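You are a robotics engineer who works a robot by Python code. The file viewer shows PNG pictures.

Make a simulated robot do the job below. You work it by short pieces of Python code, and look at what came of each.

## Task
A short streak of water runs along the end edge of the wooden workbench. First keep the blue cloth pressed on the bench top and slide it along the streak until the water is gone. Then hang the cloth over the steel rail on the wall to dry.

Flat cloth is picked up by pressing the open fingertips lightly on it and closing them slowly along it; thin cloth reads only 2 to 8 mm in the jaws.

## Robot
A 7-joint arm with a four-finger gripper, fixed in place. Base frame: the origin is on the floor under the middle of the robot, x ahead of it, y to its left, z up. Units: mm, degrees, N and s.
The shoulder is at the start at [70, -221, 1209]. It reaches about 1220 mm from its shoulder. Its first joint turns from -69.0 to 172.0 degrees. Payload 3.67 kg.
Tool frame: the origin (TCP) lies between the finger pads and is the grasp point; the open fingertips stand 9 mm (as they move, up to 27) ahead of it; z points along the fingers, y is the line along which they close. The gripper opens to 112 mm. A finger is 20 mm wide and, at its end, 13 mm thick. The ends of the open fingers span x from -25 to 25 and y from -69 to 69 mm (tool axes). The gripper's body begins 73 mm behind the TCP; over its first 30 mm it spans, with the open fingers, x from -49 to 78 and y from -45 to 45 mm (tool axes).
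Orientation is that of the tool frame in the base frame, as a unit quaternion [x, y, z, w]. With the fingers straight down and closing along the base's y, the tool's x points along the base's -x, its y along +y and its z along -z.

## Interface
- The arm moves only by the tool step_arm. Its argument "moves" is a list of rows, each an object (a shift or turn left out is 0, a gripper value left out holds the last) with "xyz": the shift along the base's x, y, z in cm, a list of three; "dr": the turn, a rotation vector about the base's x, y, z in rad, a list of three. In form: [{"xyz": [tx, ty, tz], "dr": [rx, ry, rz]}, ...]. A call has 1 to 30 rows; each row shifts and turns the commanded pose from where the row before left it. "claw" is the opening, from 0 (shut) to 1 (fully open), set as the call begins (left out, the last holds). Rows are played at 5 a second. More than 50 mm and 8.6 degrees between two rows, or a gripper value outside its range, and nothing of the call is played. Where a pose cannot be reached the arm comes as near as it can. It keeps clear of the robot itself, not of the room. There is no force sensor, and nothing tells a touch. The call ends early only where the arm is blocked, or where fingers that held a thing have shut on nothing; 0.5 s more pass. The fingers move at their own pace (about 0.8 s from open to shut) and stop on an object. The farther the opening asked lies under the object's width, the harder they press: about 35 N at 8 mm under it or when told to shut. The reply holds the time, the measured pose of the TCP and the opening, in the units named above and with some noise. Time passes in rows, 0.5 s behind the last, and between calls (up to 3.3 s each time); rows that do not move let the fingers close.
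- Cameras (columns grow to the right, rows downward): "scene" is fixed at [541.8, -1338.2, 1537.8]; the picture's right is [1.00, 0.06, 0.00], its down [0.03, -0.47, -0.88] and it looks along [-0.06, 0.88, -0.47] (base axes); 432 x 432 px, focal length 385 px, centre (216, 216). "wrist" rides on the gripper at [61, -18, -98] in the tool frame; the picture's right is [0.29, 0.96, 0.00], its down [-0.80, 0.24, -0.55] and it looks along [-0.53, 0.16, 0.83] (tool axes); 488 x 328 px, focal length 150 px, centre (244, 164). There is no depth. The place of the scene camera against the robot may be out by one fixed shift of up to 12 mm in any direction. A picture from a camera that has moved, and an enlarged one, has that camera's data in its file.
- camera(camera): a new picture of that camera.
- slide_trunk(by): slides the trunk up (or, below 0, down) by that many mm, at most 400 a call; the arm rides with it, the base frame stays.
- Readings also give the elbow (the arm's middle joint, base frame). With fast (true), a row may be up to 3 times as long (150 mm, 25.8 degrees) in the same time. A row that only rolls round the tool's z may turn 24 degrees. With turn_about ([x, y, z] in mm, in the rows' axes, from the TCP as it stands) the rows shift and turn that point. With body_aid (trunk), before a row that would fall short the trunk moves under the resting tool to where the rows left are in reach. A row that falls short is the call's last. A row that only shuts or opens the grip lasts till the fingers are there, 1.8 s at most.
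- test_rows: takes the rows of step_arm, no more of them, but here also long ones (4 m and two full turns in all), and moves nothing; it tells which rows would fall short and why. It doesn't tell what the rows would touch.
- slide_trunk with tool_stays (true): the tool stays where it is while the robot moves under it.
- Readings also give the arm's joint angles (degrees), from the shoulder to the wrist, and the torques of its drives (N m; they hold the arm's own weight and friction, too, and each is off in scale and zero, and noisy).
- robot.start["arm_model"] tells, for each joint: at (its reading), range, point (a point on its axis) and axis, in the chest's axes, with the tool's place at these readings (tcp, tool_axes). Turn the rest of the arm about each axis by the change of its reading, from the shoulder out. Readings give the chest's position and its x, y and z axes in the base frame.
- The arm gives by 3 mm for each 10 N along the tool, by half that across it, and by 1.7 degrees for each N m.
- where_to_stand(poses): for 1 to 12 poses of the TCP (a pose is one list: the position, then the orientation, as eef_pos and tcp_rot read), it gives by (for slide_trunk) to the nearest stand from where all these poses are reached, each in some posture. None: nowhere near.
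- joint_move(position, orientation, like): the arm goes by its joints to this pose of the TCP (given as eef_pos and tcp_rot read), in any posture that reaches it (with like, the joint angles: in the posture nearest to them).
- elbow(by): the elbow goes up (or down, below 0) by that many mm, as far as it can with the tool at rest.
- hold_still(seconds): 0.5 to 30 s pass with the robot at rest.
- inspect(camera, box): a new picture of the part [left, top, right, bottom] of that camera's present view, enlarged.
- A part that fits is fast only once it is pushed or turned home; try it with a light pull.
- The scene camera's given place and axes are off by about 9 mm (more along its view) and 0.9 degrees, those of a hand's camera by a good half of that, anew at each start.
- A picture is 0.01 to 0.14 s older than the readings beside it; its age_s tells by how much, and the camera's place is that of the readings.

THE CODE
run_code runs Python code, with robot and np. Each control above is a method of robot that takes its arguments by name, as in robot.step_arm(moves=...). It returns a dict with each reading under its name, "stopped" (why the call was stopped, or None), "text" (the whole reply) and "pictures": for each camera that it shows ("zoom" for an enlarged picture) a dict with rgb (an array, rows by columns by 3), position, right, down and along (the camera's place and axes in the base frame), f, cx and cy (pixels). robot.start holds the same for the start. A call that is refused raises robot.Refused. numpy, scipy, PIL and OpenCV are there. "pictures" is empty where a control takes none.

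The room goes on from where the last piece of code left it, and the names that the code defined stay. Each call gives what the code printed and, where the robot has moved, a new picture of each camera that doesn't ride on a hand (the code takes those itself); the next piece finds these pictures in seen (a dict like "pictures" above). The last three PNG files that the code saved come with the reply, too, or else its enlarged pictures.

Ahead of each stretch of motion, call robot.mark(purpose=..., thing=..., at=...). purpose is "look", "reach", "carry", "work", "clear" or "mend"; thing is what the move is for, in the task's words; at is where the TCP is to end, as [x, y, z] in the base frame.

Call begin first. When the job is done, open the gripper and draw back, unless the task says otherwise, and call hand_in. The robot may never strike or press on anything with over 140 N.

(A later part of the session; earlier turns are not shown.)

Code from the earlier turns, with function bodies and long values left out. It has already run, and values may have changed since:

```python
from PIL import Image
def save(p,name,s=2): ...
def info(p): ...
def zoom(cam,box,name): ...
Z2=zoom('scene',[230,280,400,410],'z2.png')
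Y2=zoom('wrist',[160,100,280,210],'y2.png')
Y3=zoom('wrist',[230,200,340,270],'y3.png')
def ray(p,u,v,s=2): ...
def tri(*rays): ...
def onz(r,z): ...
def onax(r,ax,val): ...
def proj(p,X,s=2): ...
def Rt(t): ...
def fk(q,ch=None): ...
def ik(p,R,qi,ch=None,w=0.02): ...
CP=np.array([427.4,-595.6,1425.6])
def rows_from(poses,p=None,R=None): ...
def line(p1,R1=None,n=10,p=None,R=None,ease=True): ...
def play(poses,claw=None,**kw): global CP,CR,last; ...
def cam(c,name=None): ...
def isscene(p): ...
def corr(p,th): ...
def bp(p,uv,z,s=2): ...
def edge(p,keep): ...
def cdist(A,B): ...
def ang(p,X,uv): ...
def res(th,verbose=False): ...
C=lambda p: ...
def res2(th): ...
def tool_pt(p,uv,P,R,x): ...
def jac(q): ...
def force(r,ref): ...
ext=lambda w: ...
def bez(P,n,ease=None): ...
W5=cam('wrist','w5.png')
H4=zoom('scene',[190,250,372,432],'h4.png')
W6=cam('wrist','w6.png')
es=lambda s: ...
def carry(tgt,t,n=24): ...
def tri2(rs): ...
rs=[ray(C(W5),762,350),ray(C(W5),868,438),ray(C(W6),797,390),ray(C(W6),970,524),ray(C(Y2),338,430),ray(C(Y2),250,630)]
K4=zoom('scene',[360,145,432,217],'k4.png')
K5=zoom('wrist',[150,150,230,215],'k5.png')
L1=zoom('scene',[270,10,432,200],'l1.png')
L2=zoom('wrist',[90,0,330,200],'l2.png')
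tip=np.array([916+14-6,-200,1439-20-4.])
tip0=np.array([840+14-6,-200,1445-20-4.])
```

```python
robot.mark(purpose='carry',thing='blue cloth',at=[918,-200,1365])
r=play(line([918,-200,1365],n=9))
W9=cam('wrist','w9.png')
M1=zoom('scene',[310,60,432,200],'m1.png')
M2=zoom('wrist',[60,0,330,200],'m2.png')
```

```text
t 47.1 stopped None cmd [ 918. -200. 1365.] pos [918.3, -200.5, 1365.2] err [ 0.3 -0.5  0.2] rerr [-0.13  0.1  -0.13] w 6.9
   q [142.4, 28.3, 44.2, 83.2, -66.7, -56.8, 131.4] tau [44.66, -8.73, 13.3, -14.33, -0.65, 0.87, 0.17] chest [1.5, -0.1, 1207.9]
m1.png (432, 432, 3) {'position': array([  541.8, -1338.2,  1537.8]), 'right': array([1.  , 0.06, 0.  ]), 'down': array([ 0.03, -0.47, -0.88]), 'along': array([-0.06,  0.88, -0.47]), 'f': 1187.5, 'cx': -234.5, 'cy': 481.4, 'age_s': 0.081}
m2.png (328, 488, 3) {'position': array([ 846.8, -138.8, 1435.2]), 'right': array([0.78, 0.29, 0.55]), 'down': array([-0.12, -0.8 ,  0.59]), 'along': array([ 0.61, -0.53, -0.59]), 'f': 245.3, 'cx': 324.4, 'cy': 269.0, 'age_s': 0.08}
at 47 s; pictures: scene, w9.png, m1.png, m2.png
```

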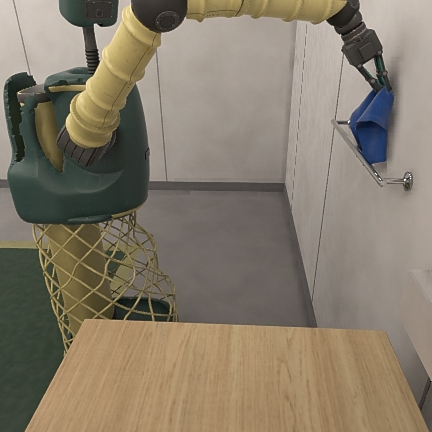

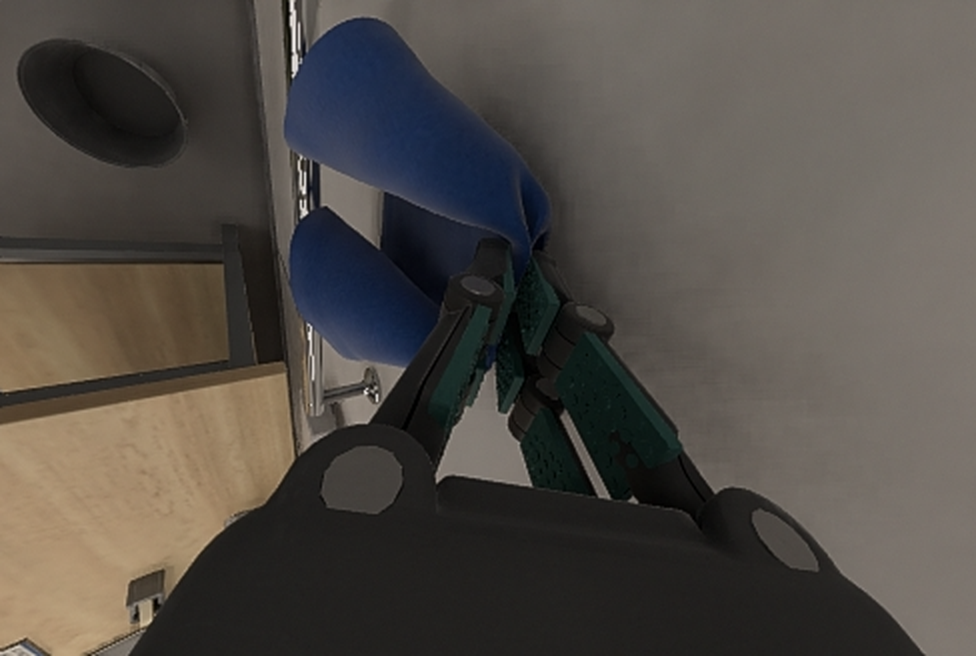

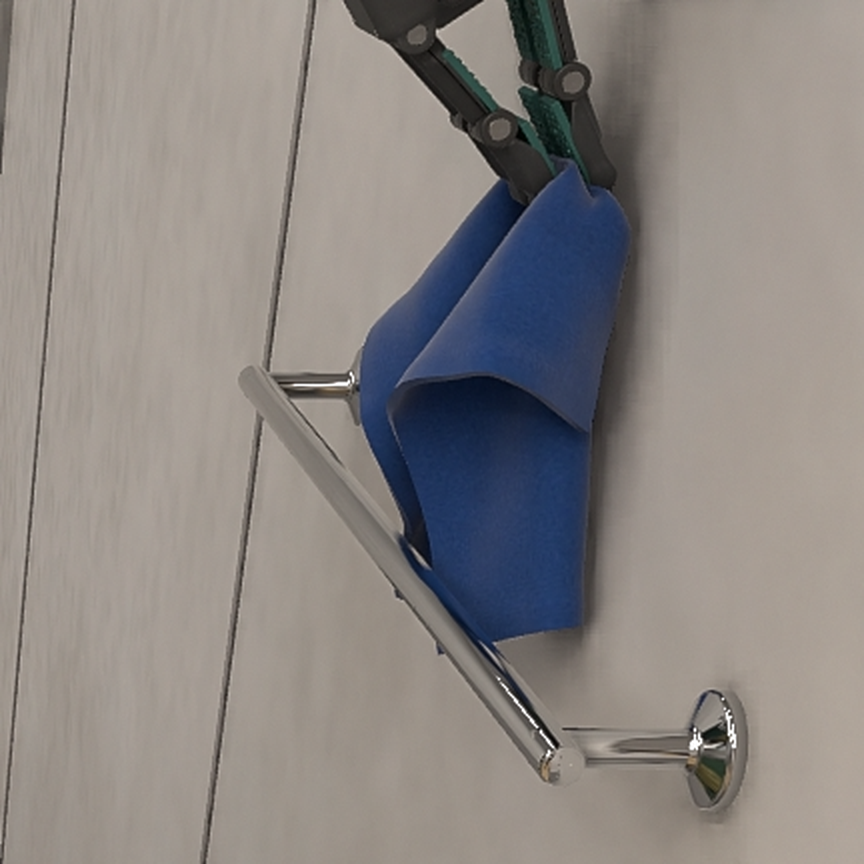

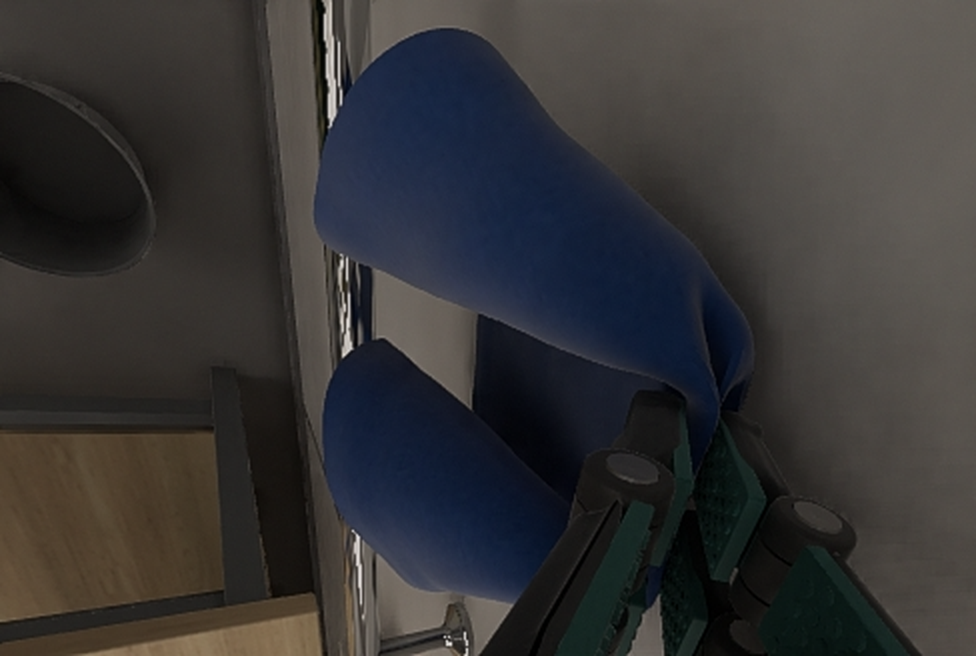

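```python
robot.mark(purpose='carry',thing='blue cloth',at=[836,-200,1290])
X,s_=bez([CP,[915,-200,1325],[880,-200,1312],[836,-200,1290]],12,es)
r=play([(x,Rt(35)) for x in X])
N0=cam('wrist','n0.png')
N1=zoom('scene',[300,80,432,212],'n1.png')
```

```text
t 49.9 stopped None cmd [ 836. -200. 1290.] pos [838.9, -198.0, 1289.2] err [ 2.9  2.  -0.8] rerr [-0.13  0.1  -0.13] w 6.9
   q [147.5, 32.8, 39.3, 101.1, -74.7, -50.7, 144.1] tau [38.84, -9.49, 12.93, -14.06, -0.61, 0.68, 0.2] chest [1.5, -0.0, 1207.8]
n1.png (432, 432, 3) {'position': array([  541.8, -1338.2,  1537.8]), 'right': array([1.  , 0.06, 0.  ]), 'down': array([ 0.03, -0.47, -0.88]), 'along': array([-0.06,  0.88, -0.47]), 'f': 1259.4, 'cx': -274.9, 'cy': 445.1, 'age_s': 0.091}
at 50 s; pictures: scene, n0.png, n1.png
```

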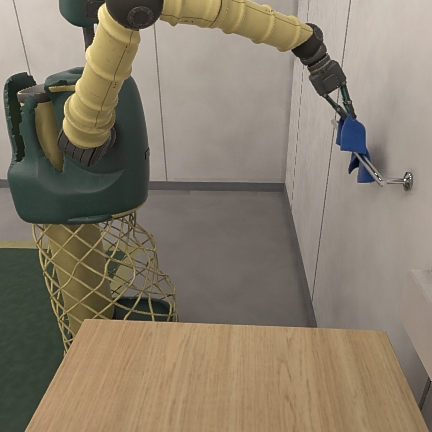

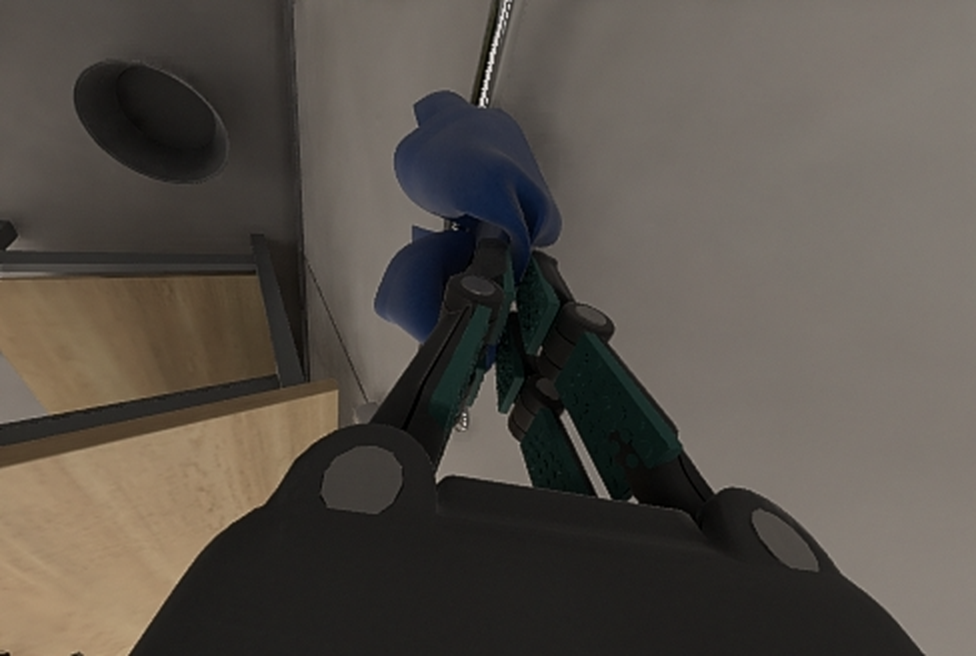

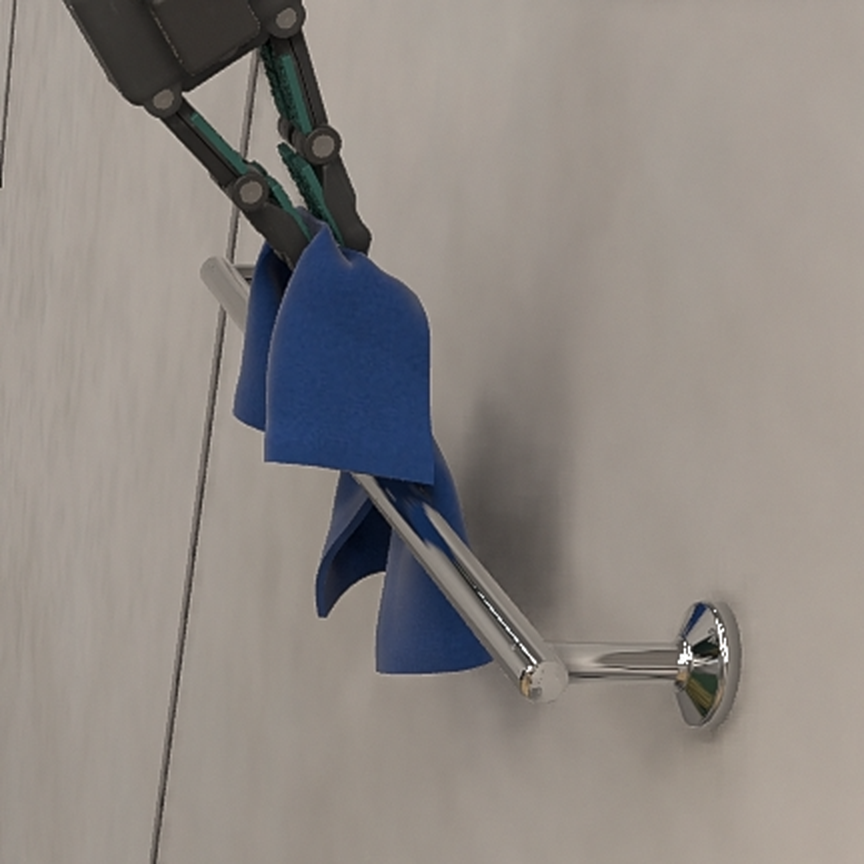

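```python
N2=zoom('wrist',[150,30,320,190],'n2.png')
N3=zoom('scene',[322,114,394,186],'n3.png')
for n,uv,ys in [('upper corner',(434,484),[-250,-270,-290]),('lobe',(266,461),[-250,-270,-290]),('near bottom',(377,672),[-250,-280]),('far bottom',(322,617),[-110,-140])]:
    for y in ys: print(n,onax(ray(C(N1),*uv),1,y))
```

```text
n2.png (328, 488, 3) {'position': array([ 766.2, -138.1, 1360.3]), 'right': array([0.79, 0.29, 0.55]), 'down': array([-0.12, -0.8 ,  0.59]), 'along': array([ 0.61, -0.53, -0.59]), 'f': 306.6, 'cx': 262.4, 'cy': 274.7, 'age_s': 0.093}
n3.png (432, 432, 3) {'position': array([  541.8, -1338.2,  1537.8]), 'right': array([1.  , 0.06, 0.  ]), 'down': array([ 0.03, -0.47, -0.88]), 'along': array([-0.06,  0.88, -0.47]), 'f': 2308.9, 'cx': -636.0, 'cy': 612.0, 'age_s': 0.094}
upper corner [ 896.3 -250.  1180.9]
upper corner [ 889.9 -270.  1187.5]
upper corner [ 883.5 -290.  1194.1]
lobe [ 823.9 -250.  1190.6]
lobe [ 818.8 -270.  1197.1]
lobe [ 813.8 -290.  1203.5]
near bottom [ 885.5 -250.  1093.1]
near bottom [ 876.2 -280.  1105.4]
far bottom [ 897.5 -110.  1064.8]
far bottom [ 889.  -140.  1076.4]
at 50 s; pictures: n2.png, n3.png
```

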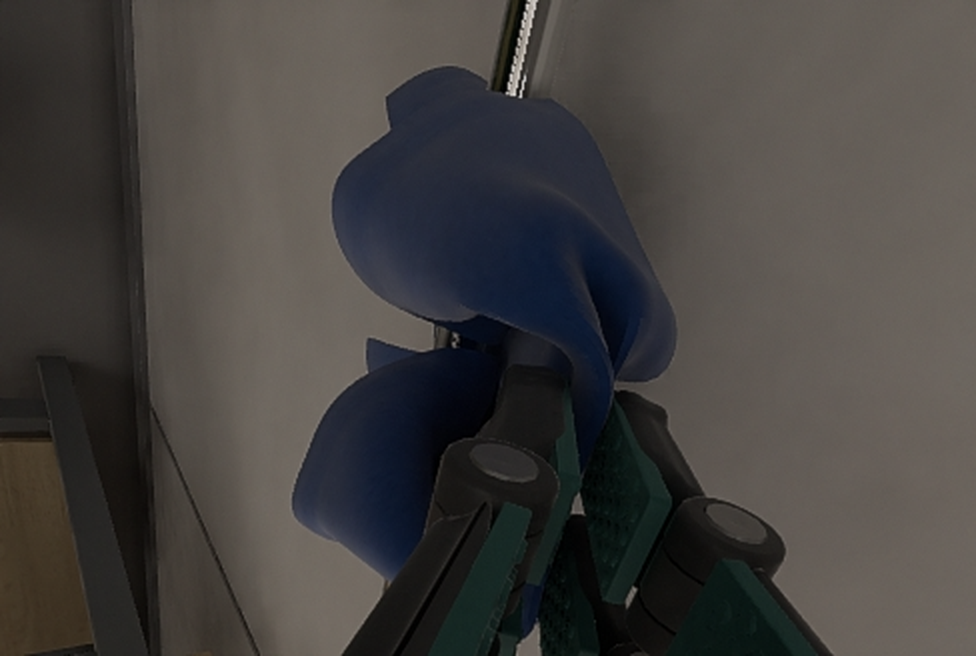

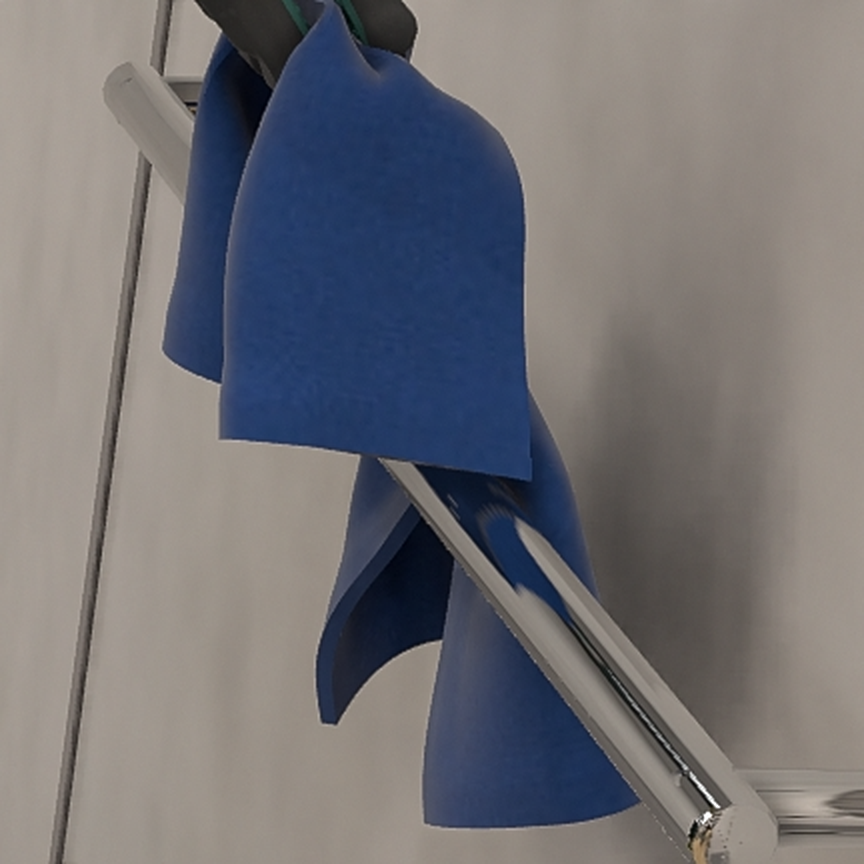

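```python
robot.mark(purpose='carry',thing='blue cloth',at=[812,-200,1240])
X,s_=bez([CP,[800,-200,1288],[798,-200,1268],[812,-200,1240]],11,es)
r=play([(x,Rt(35)) for x in X])
O0=cam('wrist')
O1=zoom('scene',[305,100,405,200],'o1.png')
O2=zoom('wrist',[140,20,340,210],'o2.png')
```

```text
t 53.0 stopped None cmd [ 812. -200. 1240.] pos [811.6, -200.0, 1240.7] err [-0.4  0.   0.7] rerr [-0.13  0.1  -0.13] w 6.9
   q [147.7, 33.8, 36.5, 107.5, -80.4, -47.2, 150.7] tau [37.98, -10.26, 13.74, -12.7, -0.72, 0.57, 0.24] chest [1.4, -0.1, 1208.3]
o1.png (432, 432, 3) {'position': array([  541.8, -1338.2,  1537.8]), 'right': array([1.  , 0.06, 0.  ]), 'down': array([ 0.03, -0.47, -0.88]), 'along': array([-0.06,  0.88, -0.47]), 'f': 1662.4, 'cx': -384.5, 'cy': 501.1, 'age_s': 0.109}
o2.png (328, 488, 3) {'position': array([ 739.5, -139.8, 1310. ]), 'right': array([0.78, 0.29, 0.55]), 'down': array([-0.12, -0.8 ,  0.59]), 'along': array([ 0.61, -0.53, -0.59]), 'f': 258.2, 'cx': 250.9, 'cy': 248.6, 'age_s': 0.107}
at 53 s; pictures: scene, o1.png, o2.png
```

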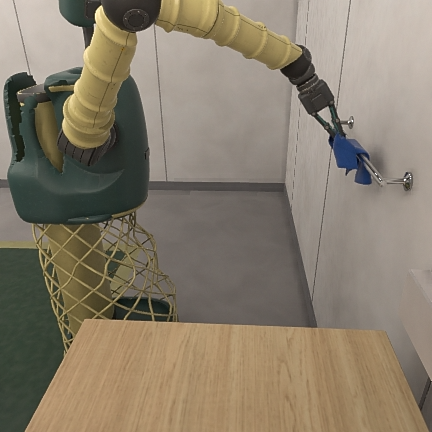

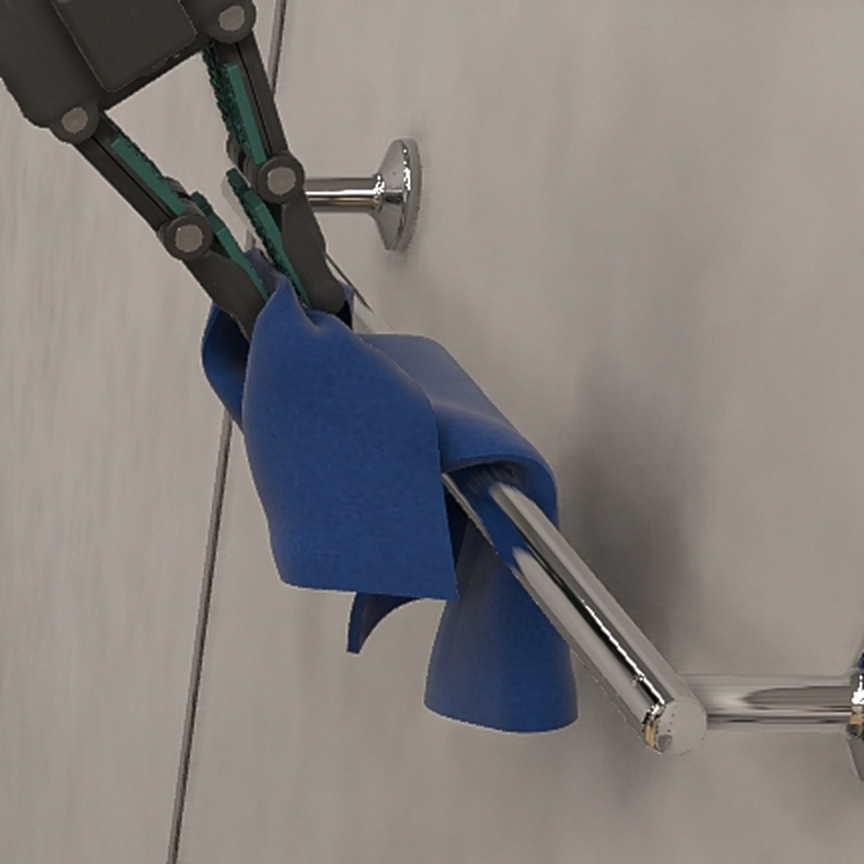

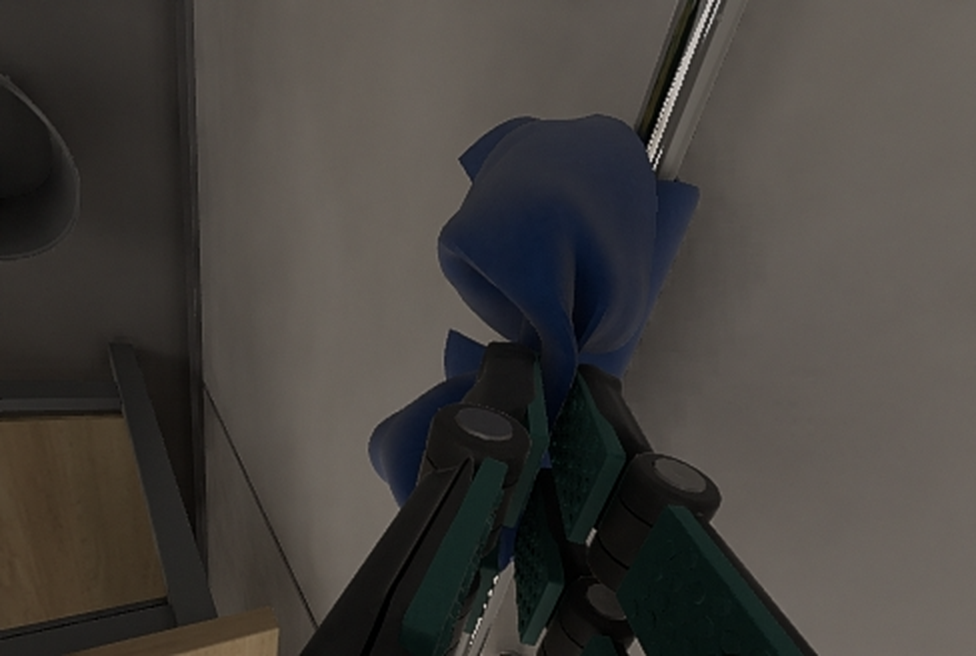

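```python
print('far corner',tri(ray(C(O1),352,652),ray(C(O2),459,159)))
print('far corner before',tri(ray(C(N1),322,617),ray(C(N2),386,97)))
for z in [1070,1085,1100]: 
    X=onz(ray(C(O2),449,330),z); print('near corner',X,proj(C(O1),X))
for y in [-260,-280,-300]: print(onax(ray(C(O1),577,722),1,y),onax(ray(C(O1),427,705),1,y))
print('edges on rail',onax(ray(C(O1),490,460),0,884),onax(ray(C(O1),385,335),0,884),onz(ray(C(O2),665,181),1185))
O3=zoom('scene',[322,122,394,194],'o3.png')
```

```text
far corner (array([ 877.3, -147.2, 1075.3]), [0.6, 0.6])
far corner before (array([ 889.5, -140.6, 1076.9]), [0.7, 0.7])
near corner [ 897.6 -225.1 1070. ] [461.38 748.6 ]
near corner [ 887.3 -219.7 1085. ] [433.92 702.45]
near corner [ 877.1 -214.3 1100. ] [406.69 656.18]
[ 923.1 -260.  1095. ] [ 873.  -260.  1100.4]
[ 916.1 -280.  1103.2] [ 866.9 -280.  1108.6]
[ 909.1 -300.  1111.5] [ 860.9 -300.  1116.8]
edges on rail [ 884.  -247.9 1182.2] [ 884.  -101.9 1181.6] [ 881.9 -132.3 1185. ]
o3.png (432, 432, 3) {'position': array([  541.8, -1338.2,  1537.8]), 'right': array([1.  , 0.06, 0.  ]), 'down': array([ 0.03, -0.47, -0.88]), 'along': array([-0.06,  0.88, -0.47]), 'f': 2308.9, 'cx': -636.0, 'cy': 564.0, 'age_s': 0.109}
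at 53 s; pictures: o3.png
```

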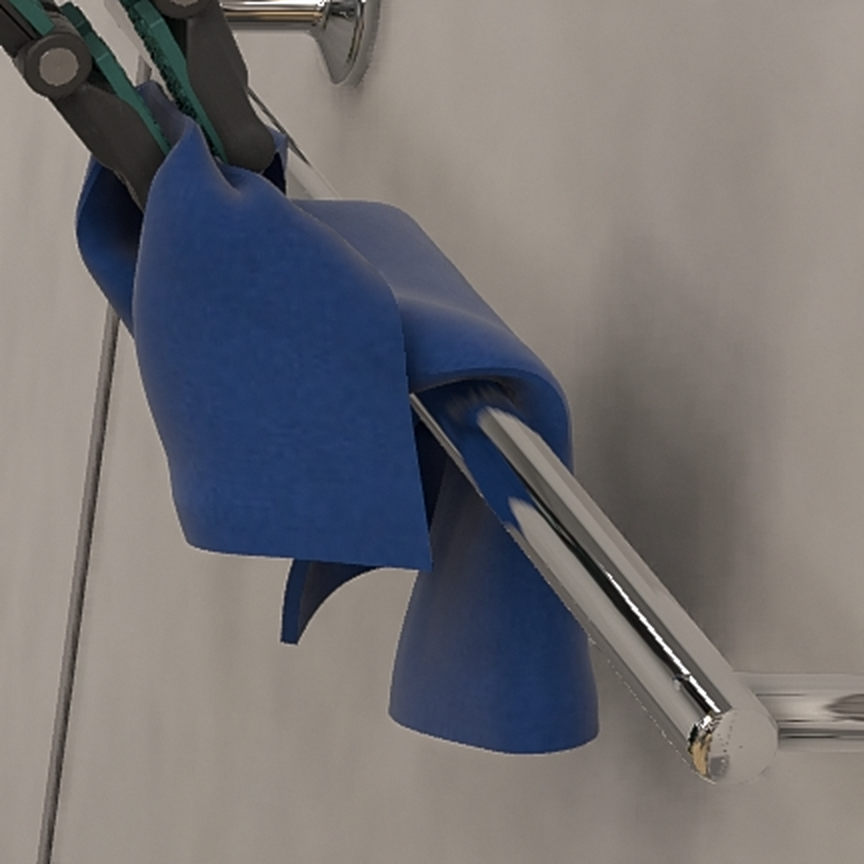

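```python
poses=line([810,-200,1182],n=7)
print(robot.test_rows(moves=rows_from(poses+line([700,-215,1270],n=7,p=[810,-200,1182])))['text'])
robot.mark(purpose='carry',thing='blue cloth',at=[810,-200,1182])
r=play(poses)
Q1=zoom('scene',[305,105,405,205],'q1.png')
Q2=zoom('wrist',[160,20,360,230],'q2.png')
```

```text
every row is in reach
t 55.1 stopped None cmd [ 810. -200. 1182.] pos [810.0, -199.0, 1180.9] err [ 0.   1.  -1.1] rerr [-0.13  0.1  -0.13] w 6.9
   q [145.0, 33.2, 34.2, 110.2, -87.0, -43.2, 157.1] tau [38.47, -9.07, 13.47, -12.47, -0.67, 0.61, 0.18] chest [0.4, -0.9, 1208.3]
q1.png (432, 432, 3) {'position': array([  541.8, -1338.2,  1537.8]), 'right': array([1.  , 0.06, 0.  ]), 'down': array([ 0.03, -0.47, -0.88]), 'along': array([-0.06,  0.88, -0.47]), 'f': 1662.4, 'cx': -384.5, 'cy': 479.5, 'age_s': 0.107}
q2.png (328, 488, 3) {'position': array([ 739.3, -139.9, 1252.3]), 'right': array([0.79, 0.29, 0.55]), 'down': array([-0.12, -0.8 ,  0.59]), 'along': array([ 0.61, -0.53, -0.59]), 'f': 233.6, 'cx': 219.0, 'cy': 224.9, 'age_s': 0.101}
at 56 s; pictures: scene, q1.png, q2.png
```

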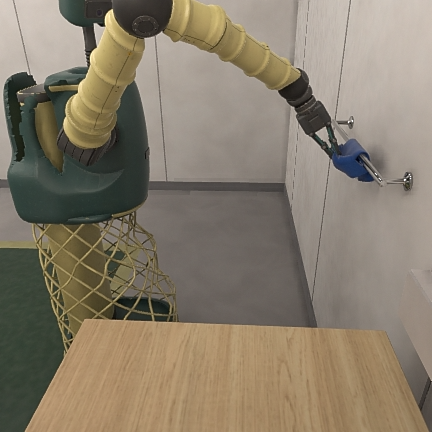

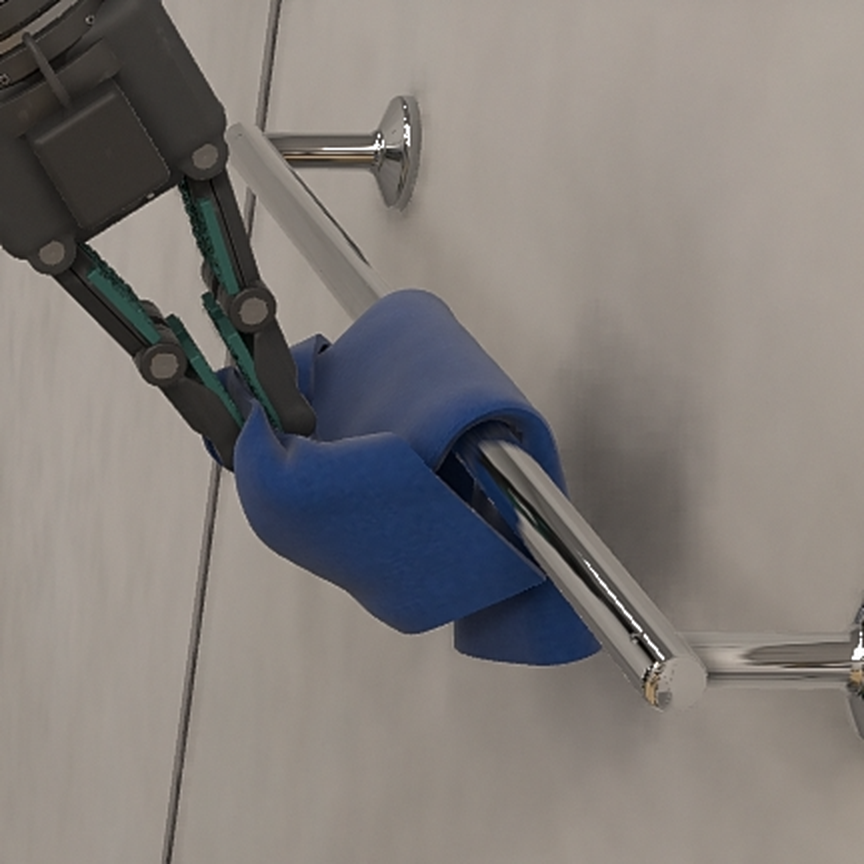

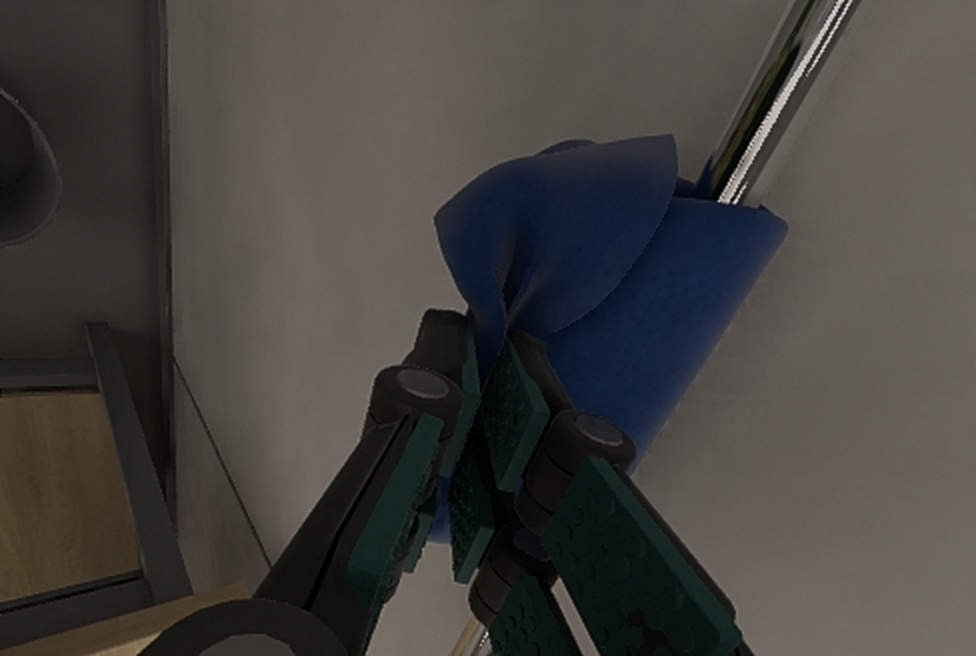

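```python
print('tail length',740-bp(C(H4),[(248,500)],906)[0,0])
print('outer bottom',onax(ray(C(Q1),598,650),1,-260),onax(ray(C(Q1),455,648),1,-220))
robot.mark(purpose='carry',thing='blue cloth',at=[844,-200,1234])
X,s_=bez([CP,[816,-200,1222],[844,-200,1234]],7,es)
r=play([(x,Rt(35)) for x in X])
T1=zoom('scene',[305,105,405,205],'t1.png')
T2=zoom('wrist',[140,20,340,230],'t2.png')
```

```text
tail length 183.84340556337565
outer bottom [ 928.2 -260.  1105.4] [ 893.8 -220.  1089.3]
t 57.4 stopped None cmd [ 844. -200. 1234.] pos [844.2, -201.9, 1235.4] err [ 0.2 -1.9  1.4] rerr [-0.13  0.1  -0.13] w 6.9
   q [144.6, 32.5, 37.3, 103.0, -79.5, -46.7, 148.3] tau [40.8, -9.45, 13.44, -12.79, -0.84, 0.74, 0.24] chest [0.6, -0.9, 1208.5]
t1.png (432, 432, 3) {'position': array([  541.8, -1338.2,  1537.8]), 'right': array([1.  , 0.06, 0.  ]), 'down': array([ 0.03, -0.47, -0.88]), 'along': array([-0.06,  0.88, -0.47]), 'f': 1662.4, 'cx': -384.5, 'cy': 479.5, 'age_s': 0.104}
t2.png (328, 488, 3) {'position': array([ 773.3, -138.7, 1305.6]), 'right': array([0.78, 0.29, 0.55]), 'down': array([-0.12, -0.8 ,  0.59]), 'along': array([ 0.61, -0.53, -0.59]), 'f': 233.6, 'cx': 250.2, 'cy': 224.9, 'age_s': 0.108}
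at 58 s; pictures: scene, t1.png, t2.png
```

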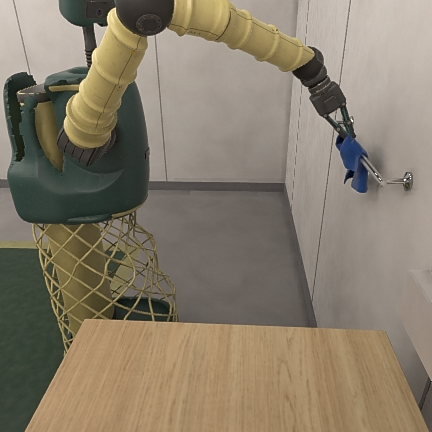

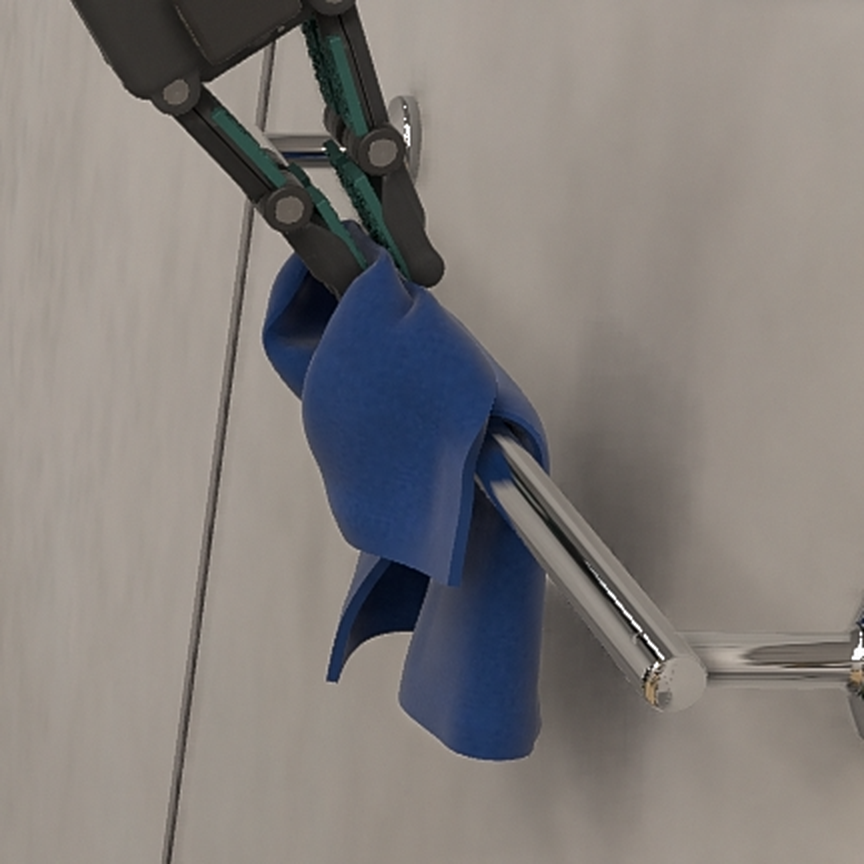

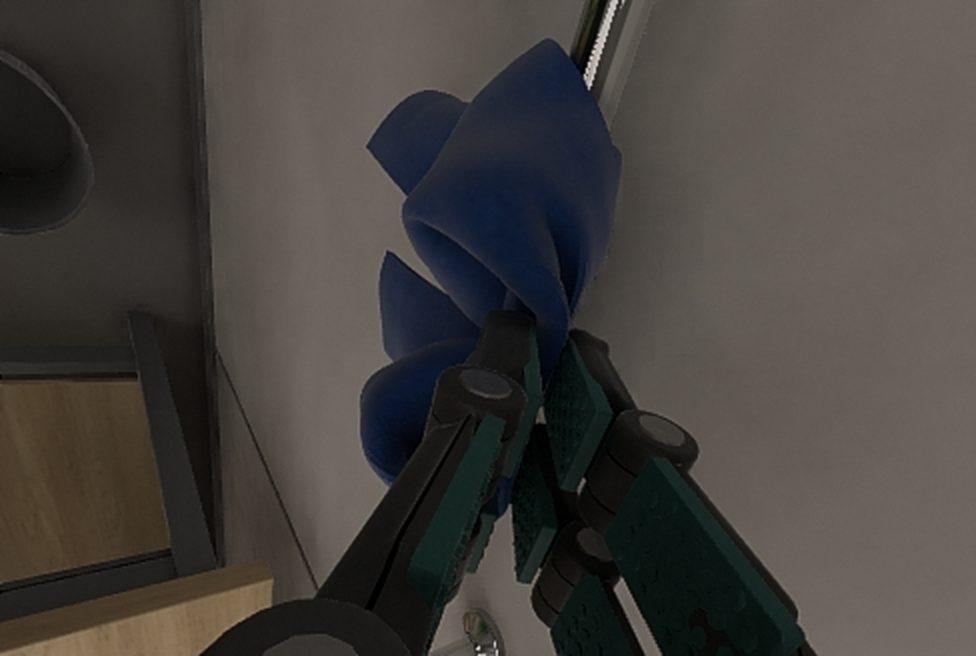

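```python
print('far corner',tri(ray(C(T1),331,682),ray(C(T2),367,147)))
print('near corner',tri(ray(C(T1),402,700),ray(C(T2),387,251)))
print('outer bottom',onax(ray(C(T1),520,758),1,-255))
print('upper corner',[onax(ray(C(T1),455,585),1,y) for y in (-260,-280,-300)])
```

```text
far corner (array([ 871.5, -160.5, 1051.9]), [2.1, 2.1])
near corner (array([ 884.8, -203.2, 1063. ]), [1.4, 1.4])
outer bottom [ 910.7 -255.  1063.4]
upper corner [array([ 878., -260., 1128.]), array([ 871.9, -280. , 1135.6]), array([ 865.7, -300. , 1143.3])]
at 58 s; pictures: none, as the robot has not moved
```

```python
robot.mark(purpose='carry',thing='blue cloth',at=[825,-200,1200])
X,s_=bez([CP,[828,-200,1222],[825,-200,1200]],5,es)
r=play([(x,Rt(35)) for x in X])
U0=zoom('scene',[305,105,405,205],'u0.png')
robot.mark(purpose='clear',thing='blue cloth',at=[700,-215,1300])
r=play([(CP,Rt(35))]*2,claw=0.42)
U1=zoom('scene',[305,105,405,205],'u1.png')
U2=zoom('wrist',[140,20,340,230],'u2.png')
```

```text
t 59.5 stopped None cmd [ 825. -200. 1200.] pos [825.2, -200.2, 1200.2] err [ 0.2 -0.2  0.2] rerr [-0.13  0.1  -0.13] w 6.9
   q [144.9, 32.7, 35.1, 107.5, -83.9, -44.1, 153.7] tau [38.83, -9.69, 13.95, -12.82, -0.67, 0.45, 0.12] chest [0.5, -0.9, 1208.0]
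u0.png (432, 432, 3) {'position': array([  541.8, -1338.2,  1537.8]), 'right': array([1.  , 0.06, 0.  ]), 'down': array([ 0.03, -0.47, -0.88]), 'along': array([-0.06,  0.88, -0.47]), 'f': 1662.4, 'cx': -384.5, 'cy': 479.5, 'age_s': 0.111}
t 60.6 stopped None cmd [ 825. -200. 1200.] pos [825.5, -199.8, 1200.5] err [0.5 0.2 0.5] rerr [-0.13  0.1  -0.13] w 46.9
   q [144.9, 32.7, 35.1, 107.4, -83.8, -44.1, 153.6] tau [39.52, -9.77, 13.85, -12.09, -0.74, 0.55, 0.22] chest [0.4, -0.8, 1208.0]
u1.png (432, 432, 3) {'position': array([  541.8, -1338.2,  1537.8]), 'right': array([1.  , 0.06, 0.  ]), 'down': array([ 0.03, -0.47, -0.88]), 'along': array([-0.06,  0.88, -0.47]), 'f': 1662.4, 'cx': -384.5, 'cy': 479.5, 'age_s': 0.09}
u2.png (328, 488, 3) {'position': array([ 753.2, -139.4, 1270.4]), 'right': array([0.79, 0.29, 0.55]), 'down': array([-0.12, -0.8 ,  0.59]), 'along': array([ 0.61, -0.53, -0.59]), 'f': 233.6, 'cx': 250.2, 'cy': 224.9, 'age_s': 0.107}
at 61 s; pictures: scene, u0.png, u1.png, u2.png
```

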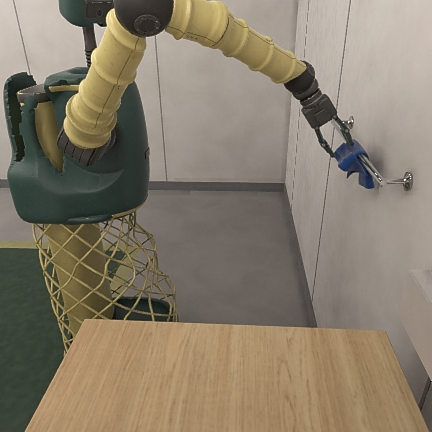

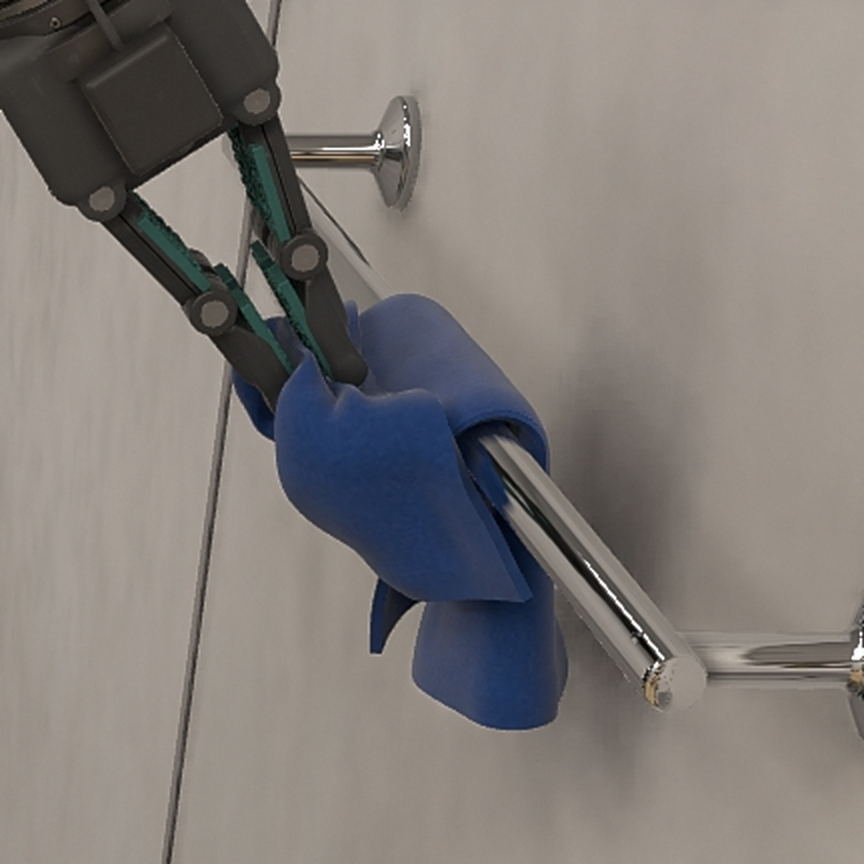

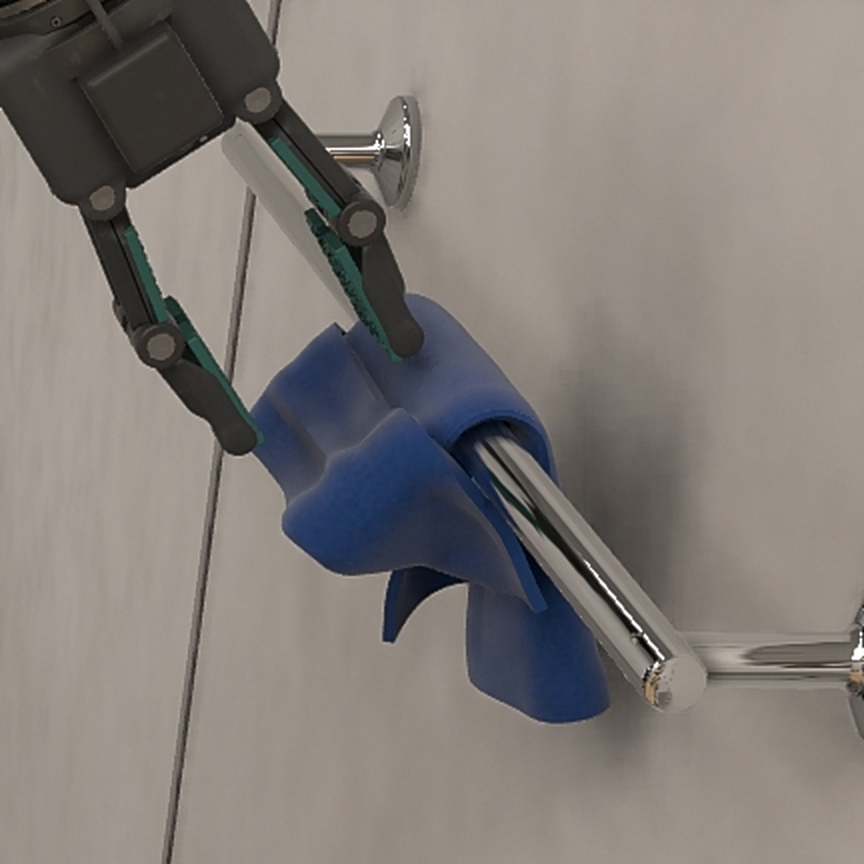

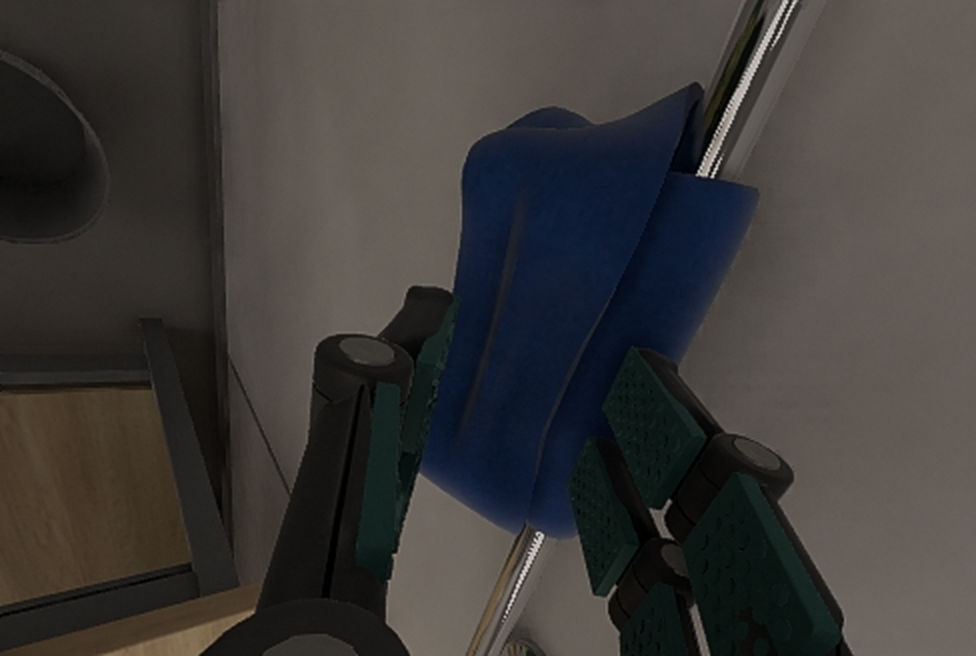

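```python
V1=zoom('scene',[322,126,394,198],'v1.png')
V2=zoom('wrist',[170,20,340,230],'v2.png')
```

```text
v1.png (432, 432, 3) {'position': array([  541.8, -1338.2,  1537.8]), 'right': array([1.  , 0.06, 0.  ]), 'down': array([ 0.03, -0.47, -0.88]), 'along': array([-0.06,  0.88, -0.47]), 'f': 2308.9, 'cx': -636.0, 'cy': 540.0, 'age_s': 0.085}
v2.png (328, 488, 3) {'position': array([ 753.3, -139.4, 1270.4]), 'right': array([0.79, 0.29, 0.55]), 'down': array([-0.12, -0.8 ,  0.59]), 'along': array([ 0.61, -0.53, -0.59]), 'f': 233.6, 'cx': 226.8, 'cy': 224.9, 'age_s': 0.083}
at 62 s; pictures: v1.png, v2.png
```

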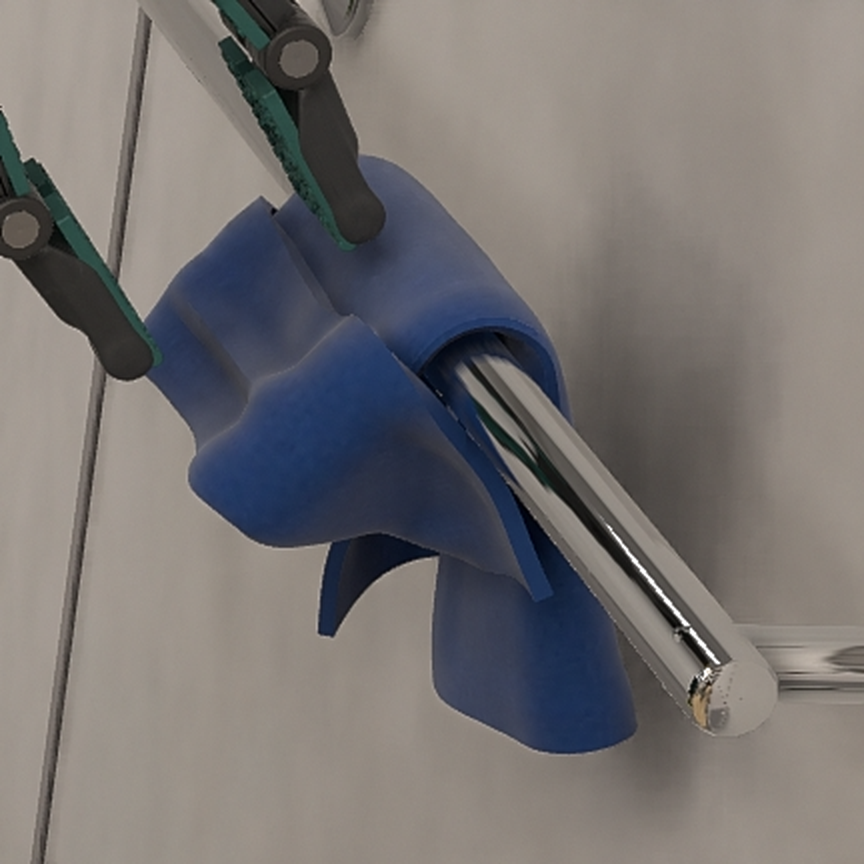

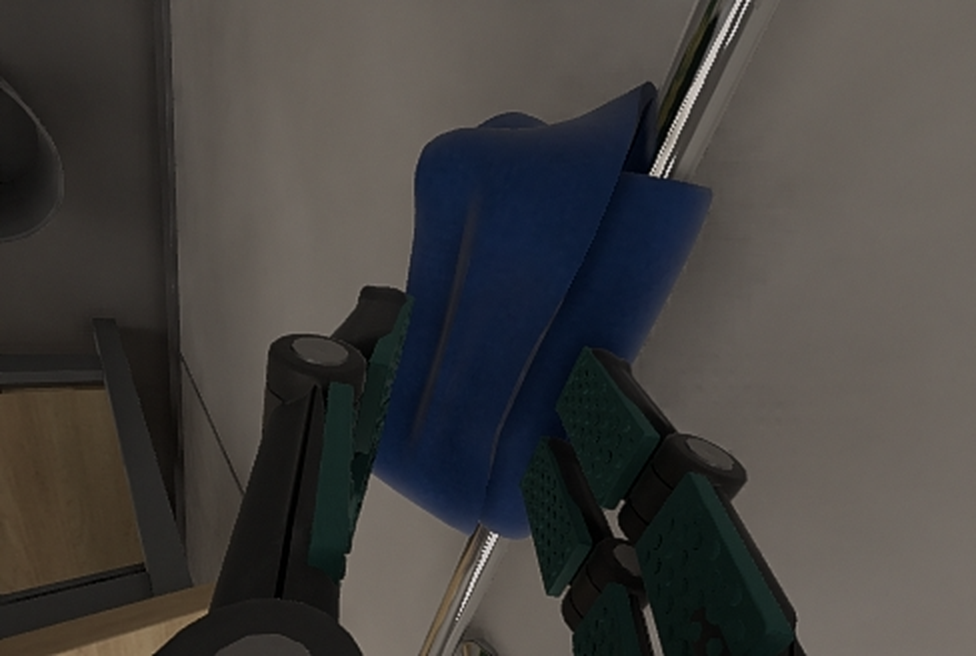

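```python
def dens(pl,n=30):
    pl=np.array(pl,float); return np.concatenate([np.linspace(a,b,n) for a,b in zip(pl[:-1],pl[1:])])
def match(pa,pts,pb,pl):
    D=dens(pl)
    for uv in pts:
        ra=ray(C(pa),*uv); best=min(((tri(ra,ray(C(pb),*q)),q) for q in D),key=lambda a:a[0][1][0]); print(uv,best[0],best[1].round())
print('flap edge'); match(V1,[(263,198),(290,245),(315,285),(335,315),(352,316),(400,365),(450,420)],V2,[(640,85),(618,175),(580,265),(545,335),(500,425),(480,530)])
print('crease'); match(V1,[(170,288),(205,340),(245,395)],V2,[(480,170),(475,200),(445,320),(415,440),(410,470)])
print('far back corner ray',[onax(ray(C(V1),326,635),1,y) for y in (-150,-170)])
for n,uv in [('lobe bottom',(270,546)),('lobe front',(189,478)),('flap corner',(540,600))]:
    print(n,[onax(ray(C(V1),*uv),1,y) for y in (-230,-250,-270,-290)])
print('back bottom',onax(ray(C(V1),570,752),1,-255))
print('fingers',onax(ray(C(V1),350,249),1,-225),onax(ray(C(V1),160,362),1,-225))
a=np.asarray(V2['rgb']).astype(float); Image.fromarray(np.clip(a*2.2,0,255).astype(np.uint8)).resize((976,656),Image.LANCZOS).save('v2b.png')
V3=zoom('wrist',[215,50,315,190],'v3.png')
a=np.asarray(V3['rgb']).astype(float); Image.fromarray(np.clip(a*2.4,0,255).astype(np.uint8)).resize((976,656),Image.LANCZOS).save('v3.png')
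```

```text
flap edge
(263, 198) (array([ 863.3, -120.4, 1174.8]), [0.0, 0.0]) [635. 104.]
(290, 245) (array([ 853.9, -188.4, 1183.4]), [0.0, 0.0]) [526. 372.]
(315, 285) (array([ 855.8, -209.6, 1180.1]), [0.2, 0.2]) [500. 425.]
(335, 315) (array([ 861.1, -213.7, 1174.5]), [1.1, 1.1]) [500. 425.]
(352, 316) (array([ 864.8, -212.8, 1173.2]), [0.0, 0.0]) [503. 419.]
(400, 365) (array([ 875.3, -222.6, 1164.3]), [0.2, 0.2]) [500. 425.]
(450, 420) (array([ 887.1, -230.8, 1153.7]), [0.8, 0.8]) [500. 425.]
crease
(170, 288) (array([ 836.7, -144.6, 1158.1]), [0.0, 0.0]) [480. 172.]
(205, 340) (array([ 847.5, -144.7, 1144.2]), [0.1, 0.1]) [480. 170.]
(245, 395) (array([ 859.4, -145.4, 1129.5]), [0.0, 0.0]) [480. 170.]
far back corner ray [array([ 888.3, -150. , 1064.4]), array([ 882.6, -170. , 1072.4])]
lobe bottom [array([ 848.6, -230. , 1119.8]), array([ 843.2, -250. , 1127.4]), array([ 837.8, -270. , 1135. ]), array([ 832.4, -290. , 1142.6])]
lobe front [array([ 826.8, -230. , 1137.3]), array([ 821.8, -250. , 1144.6]), array([ 816.8, -270. , 1151.9]), array([ 811.7, -290. , 1159.1])]
flap corner [array([ 915.7, -230. , 1106.5]), array([ 909. , -250. , 1114.3]), array([ 902.4, -270. , 1122.2]), array([ 895.8, -290. , 1130. ])]
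back bottom [ 921.  -255.  1076.6]
fingers [ 858.4 -225.  1193.8] [ 817.3 -225.  1165.2]
v3.png (328, 488, 3) {'position': array([ 753.3, -139.4, 1270.4]), 'right': array([0.79, 0.29, 0.55]), 'down': array([-0.12, -0.8 ,  0.59]), 'along': array([ 0.61, -0.53, -0.59]), 'f': 350.4, 'cx': 194.8, 'cy': 267.1, 'age_s': 0.083}
at 62 s; pictures: v2b.png, v3.png
```

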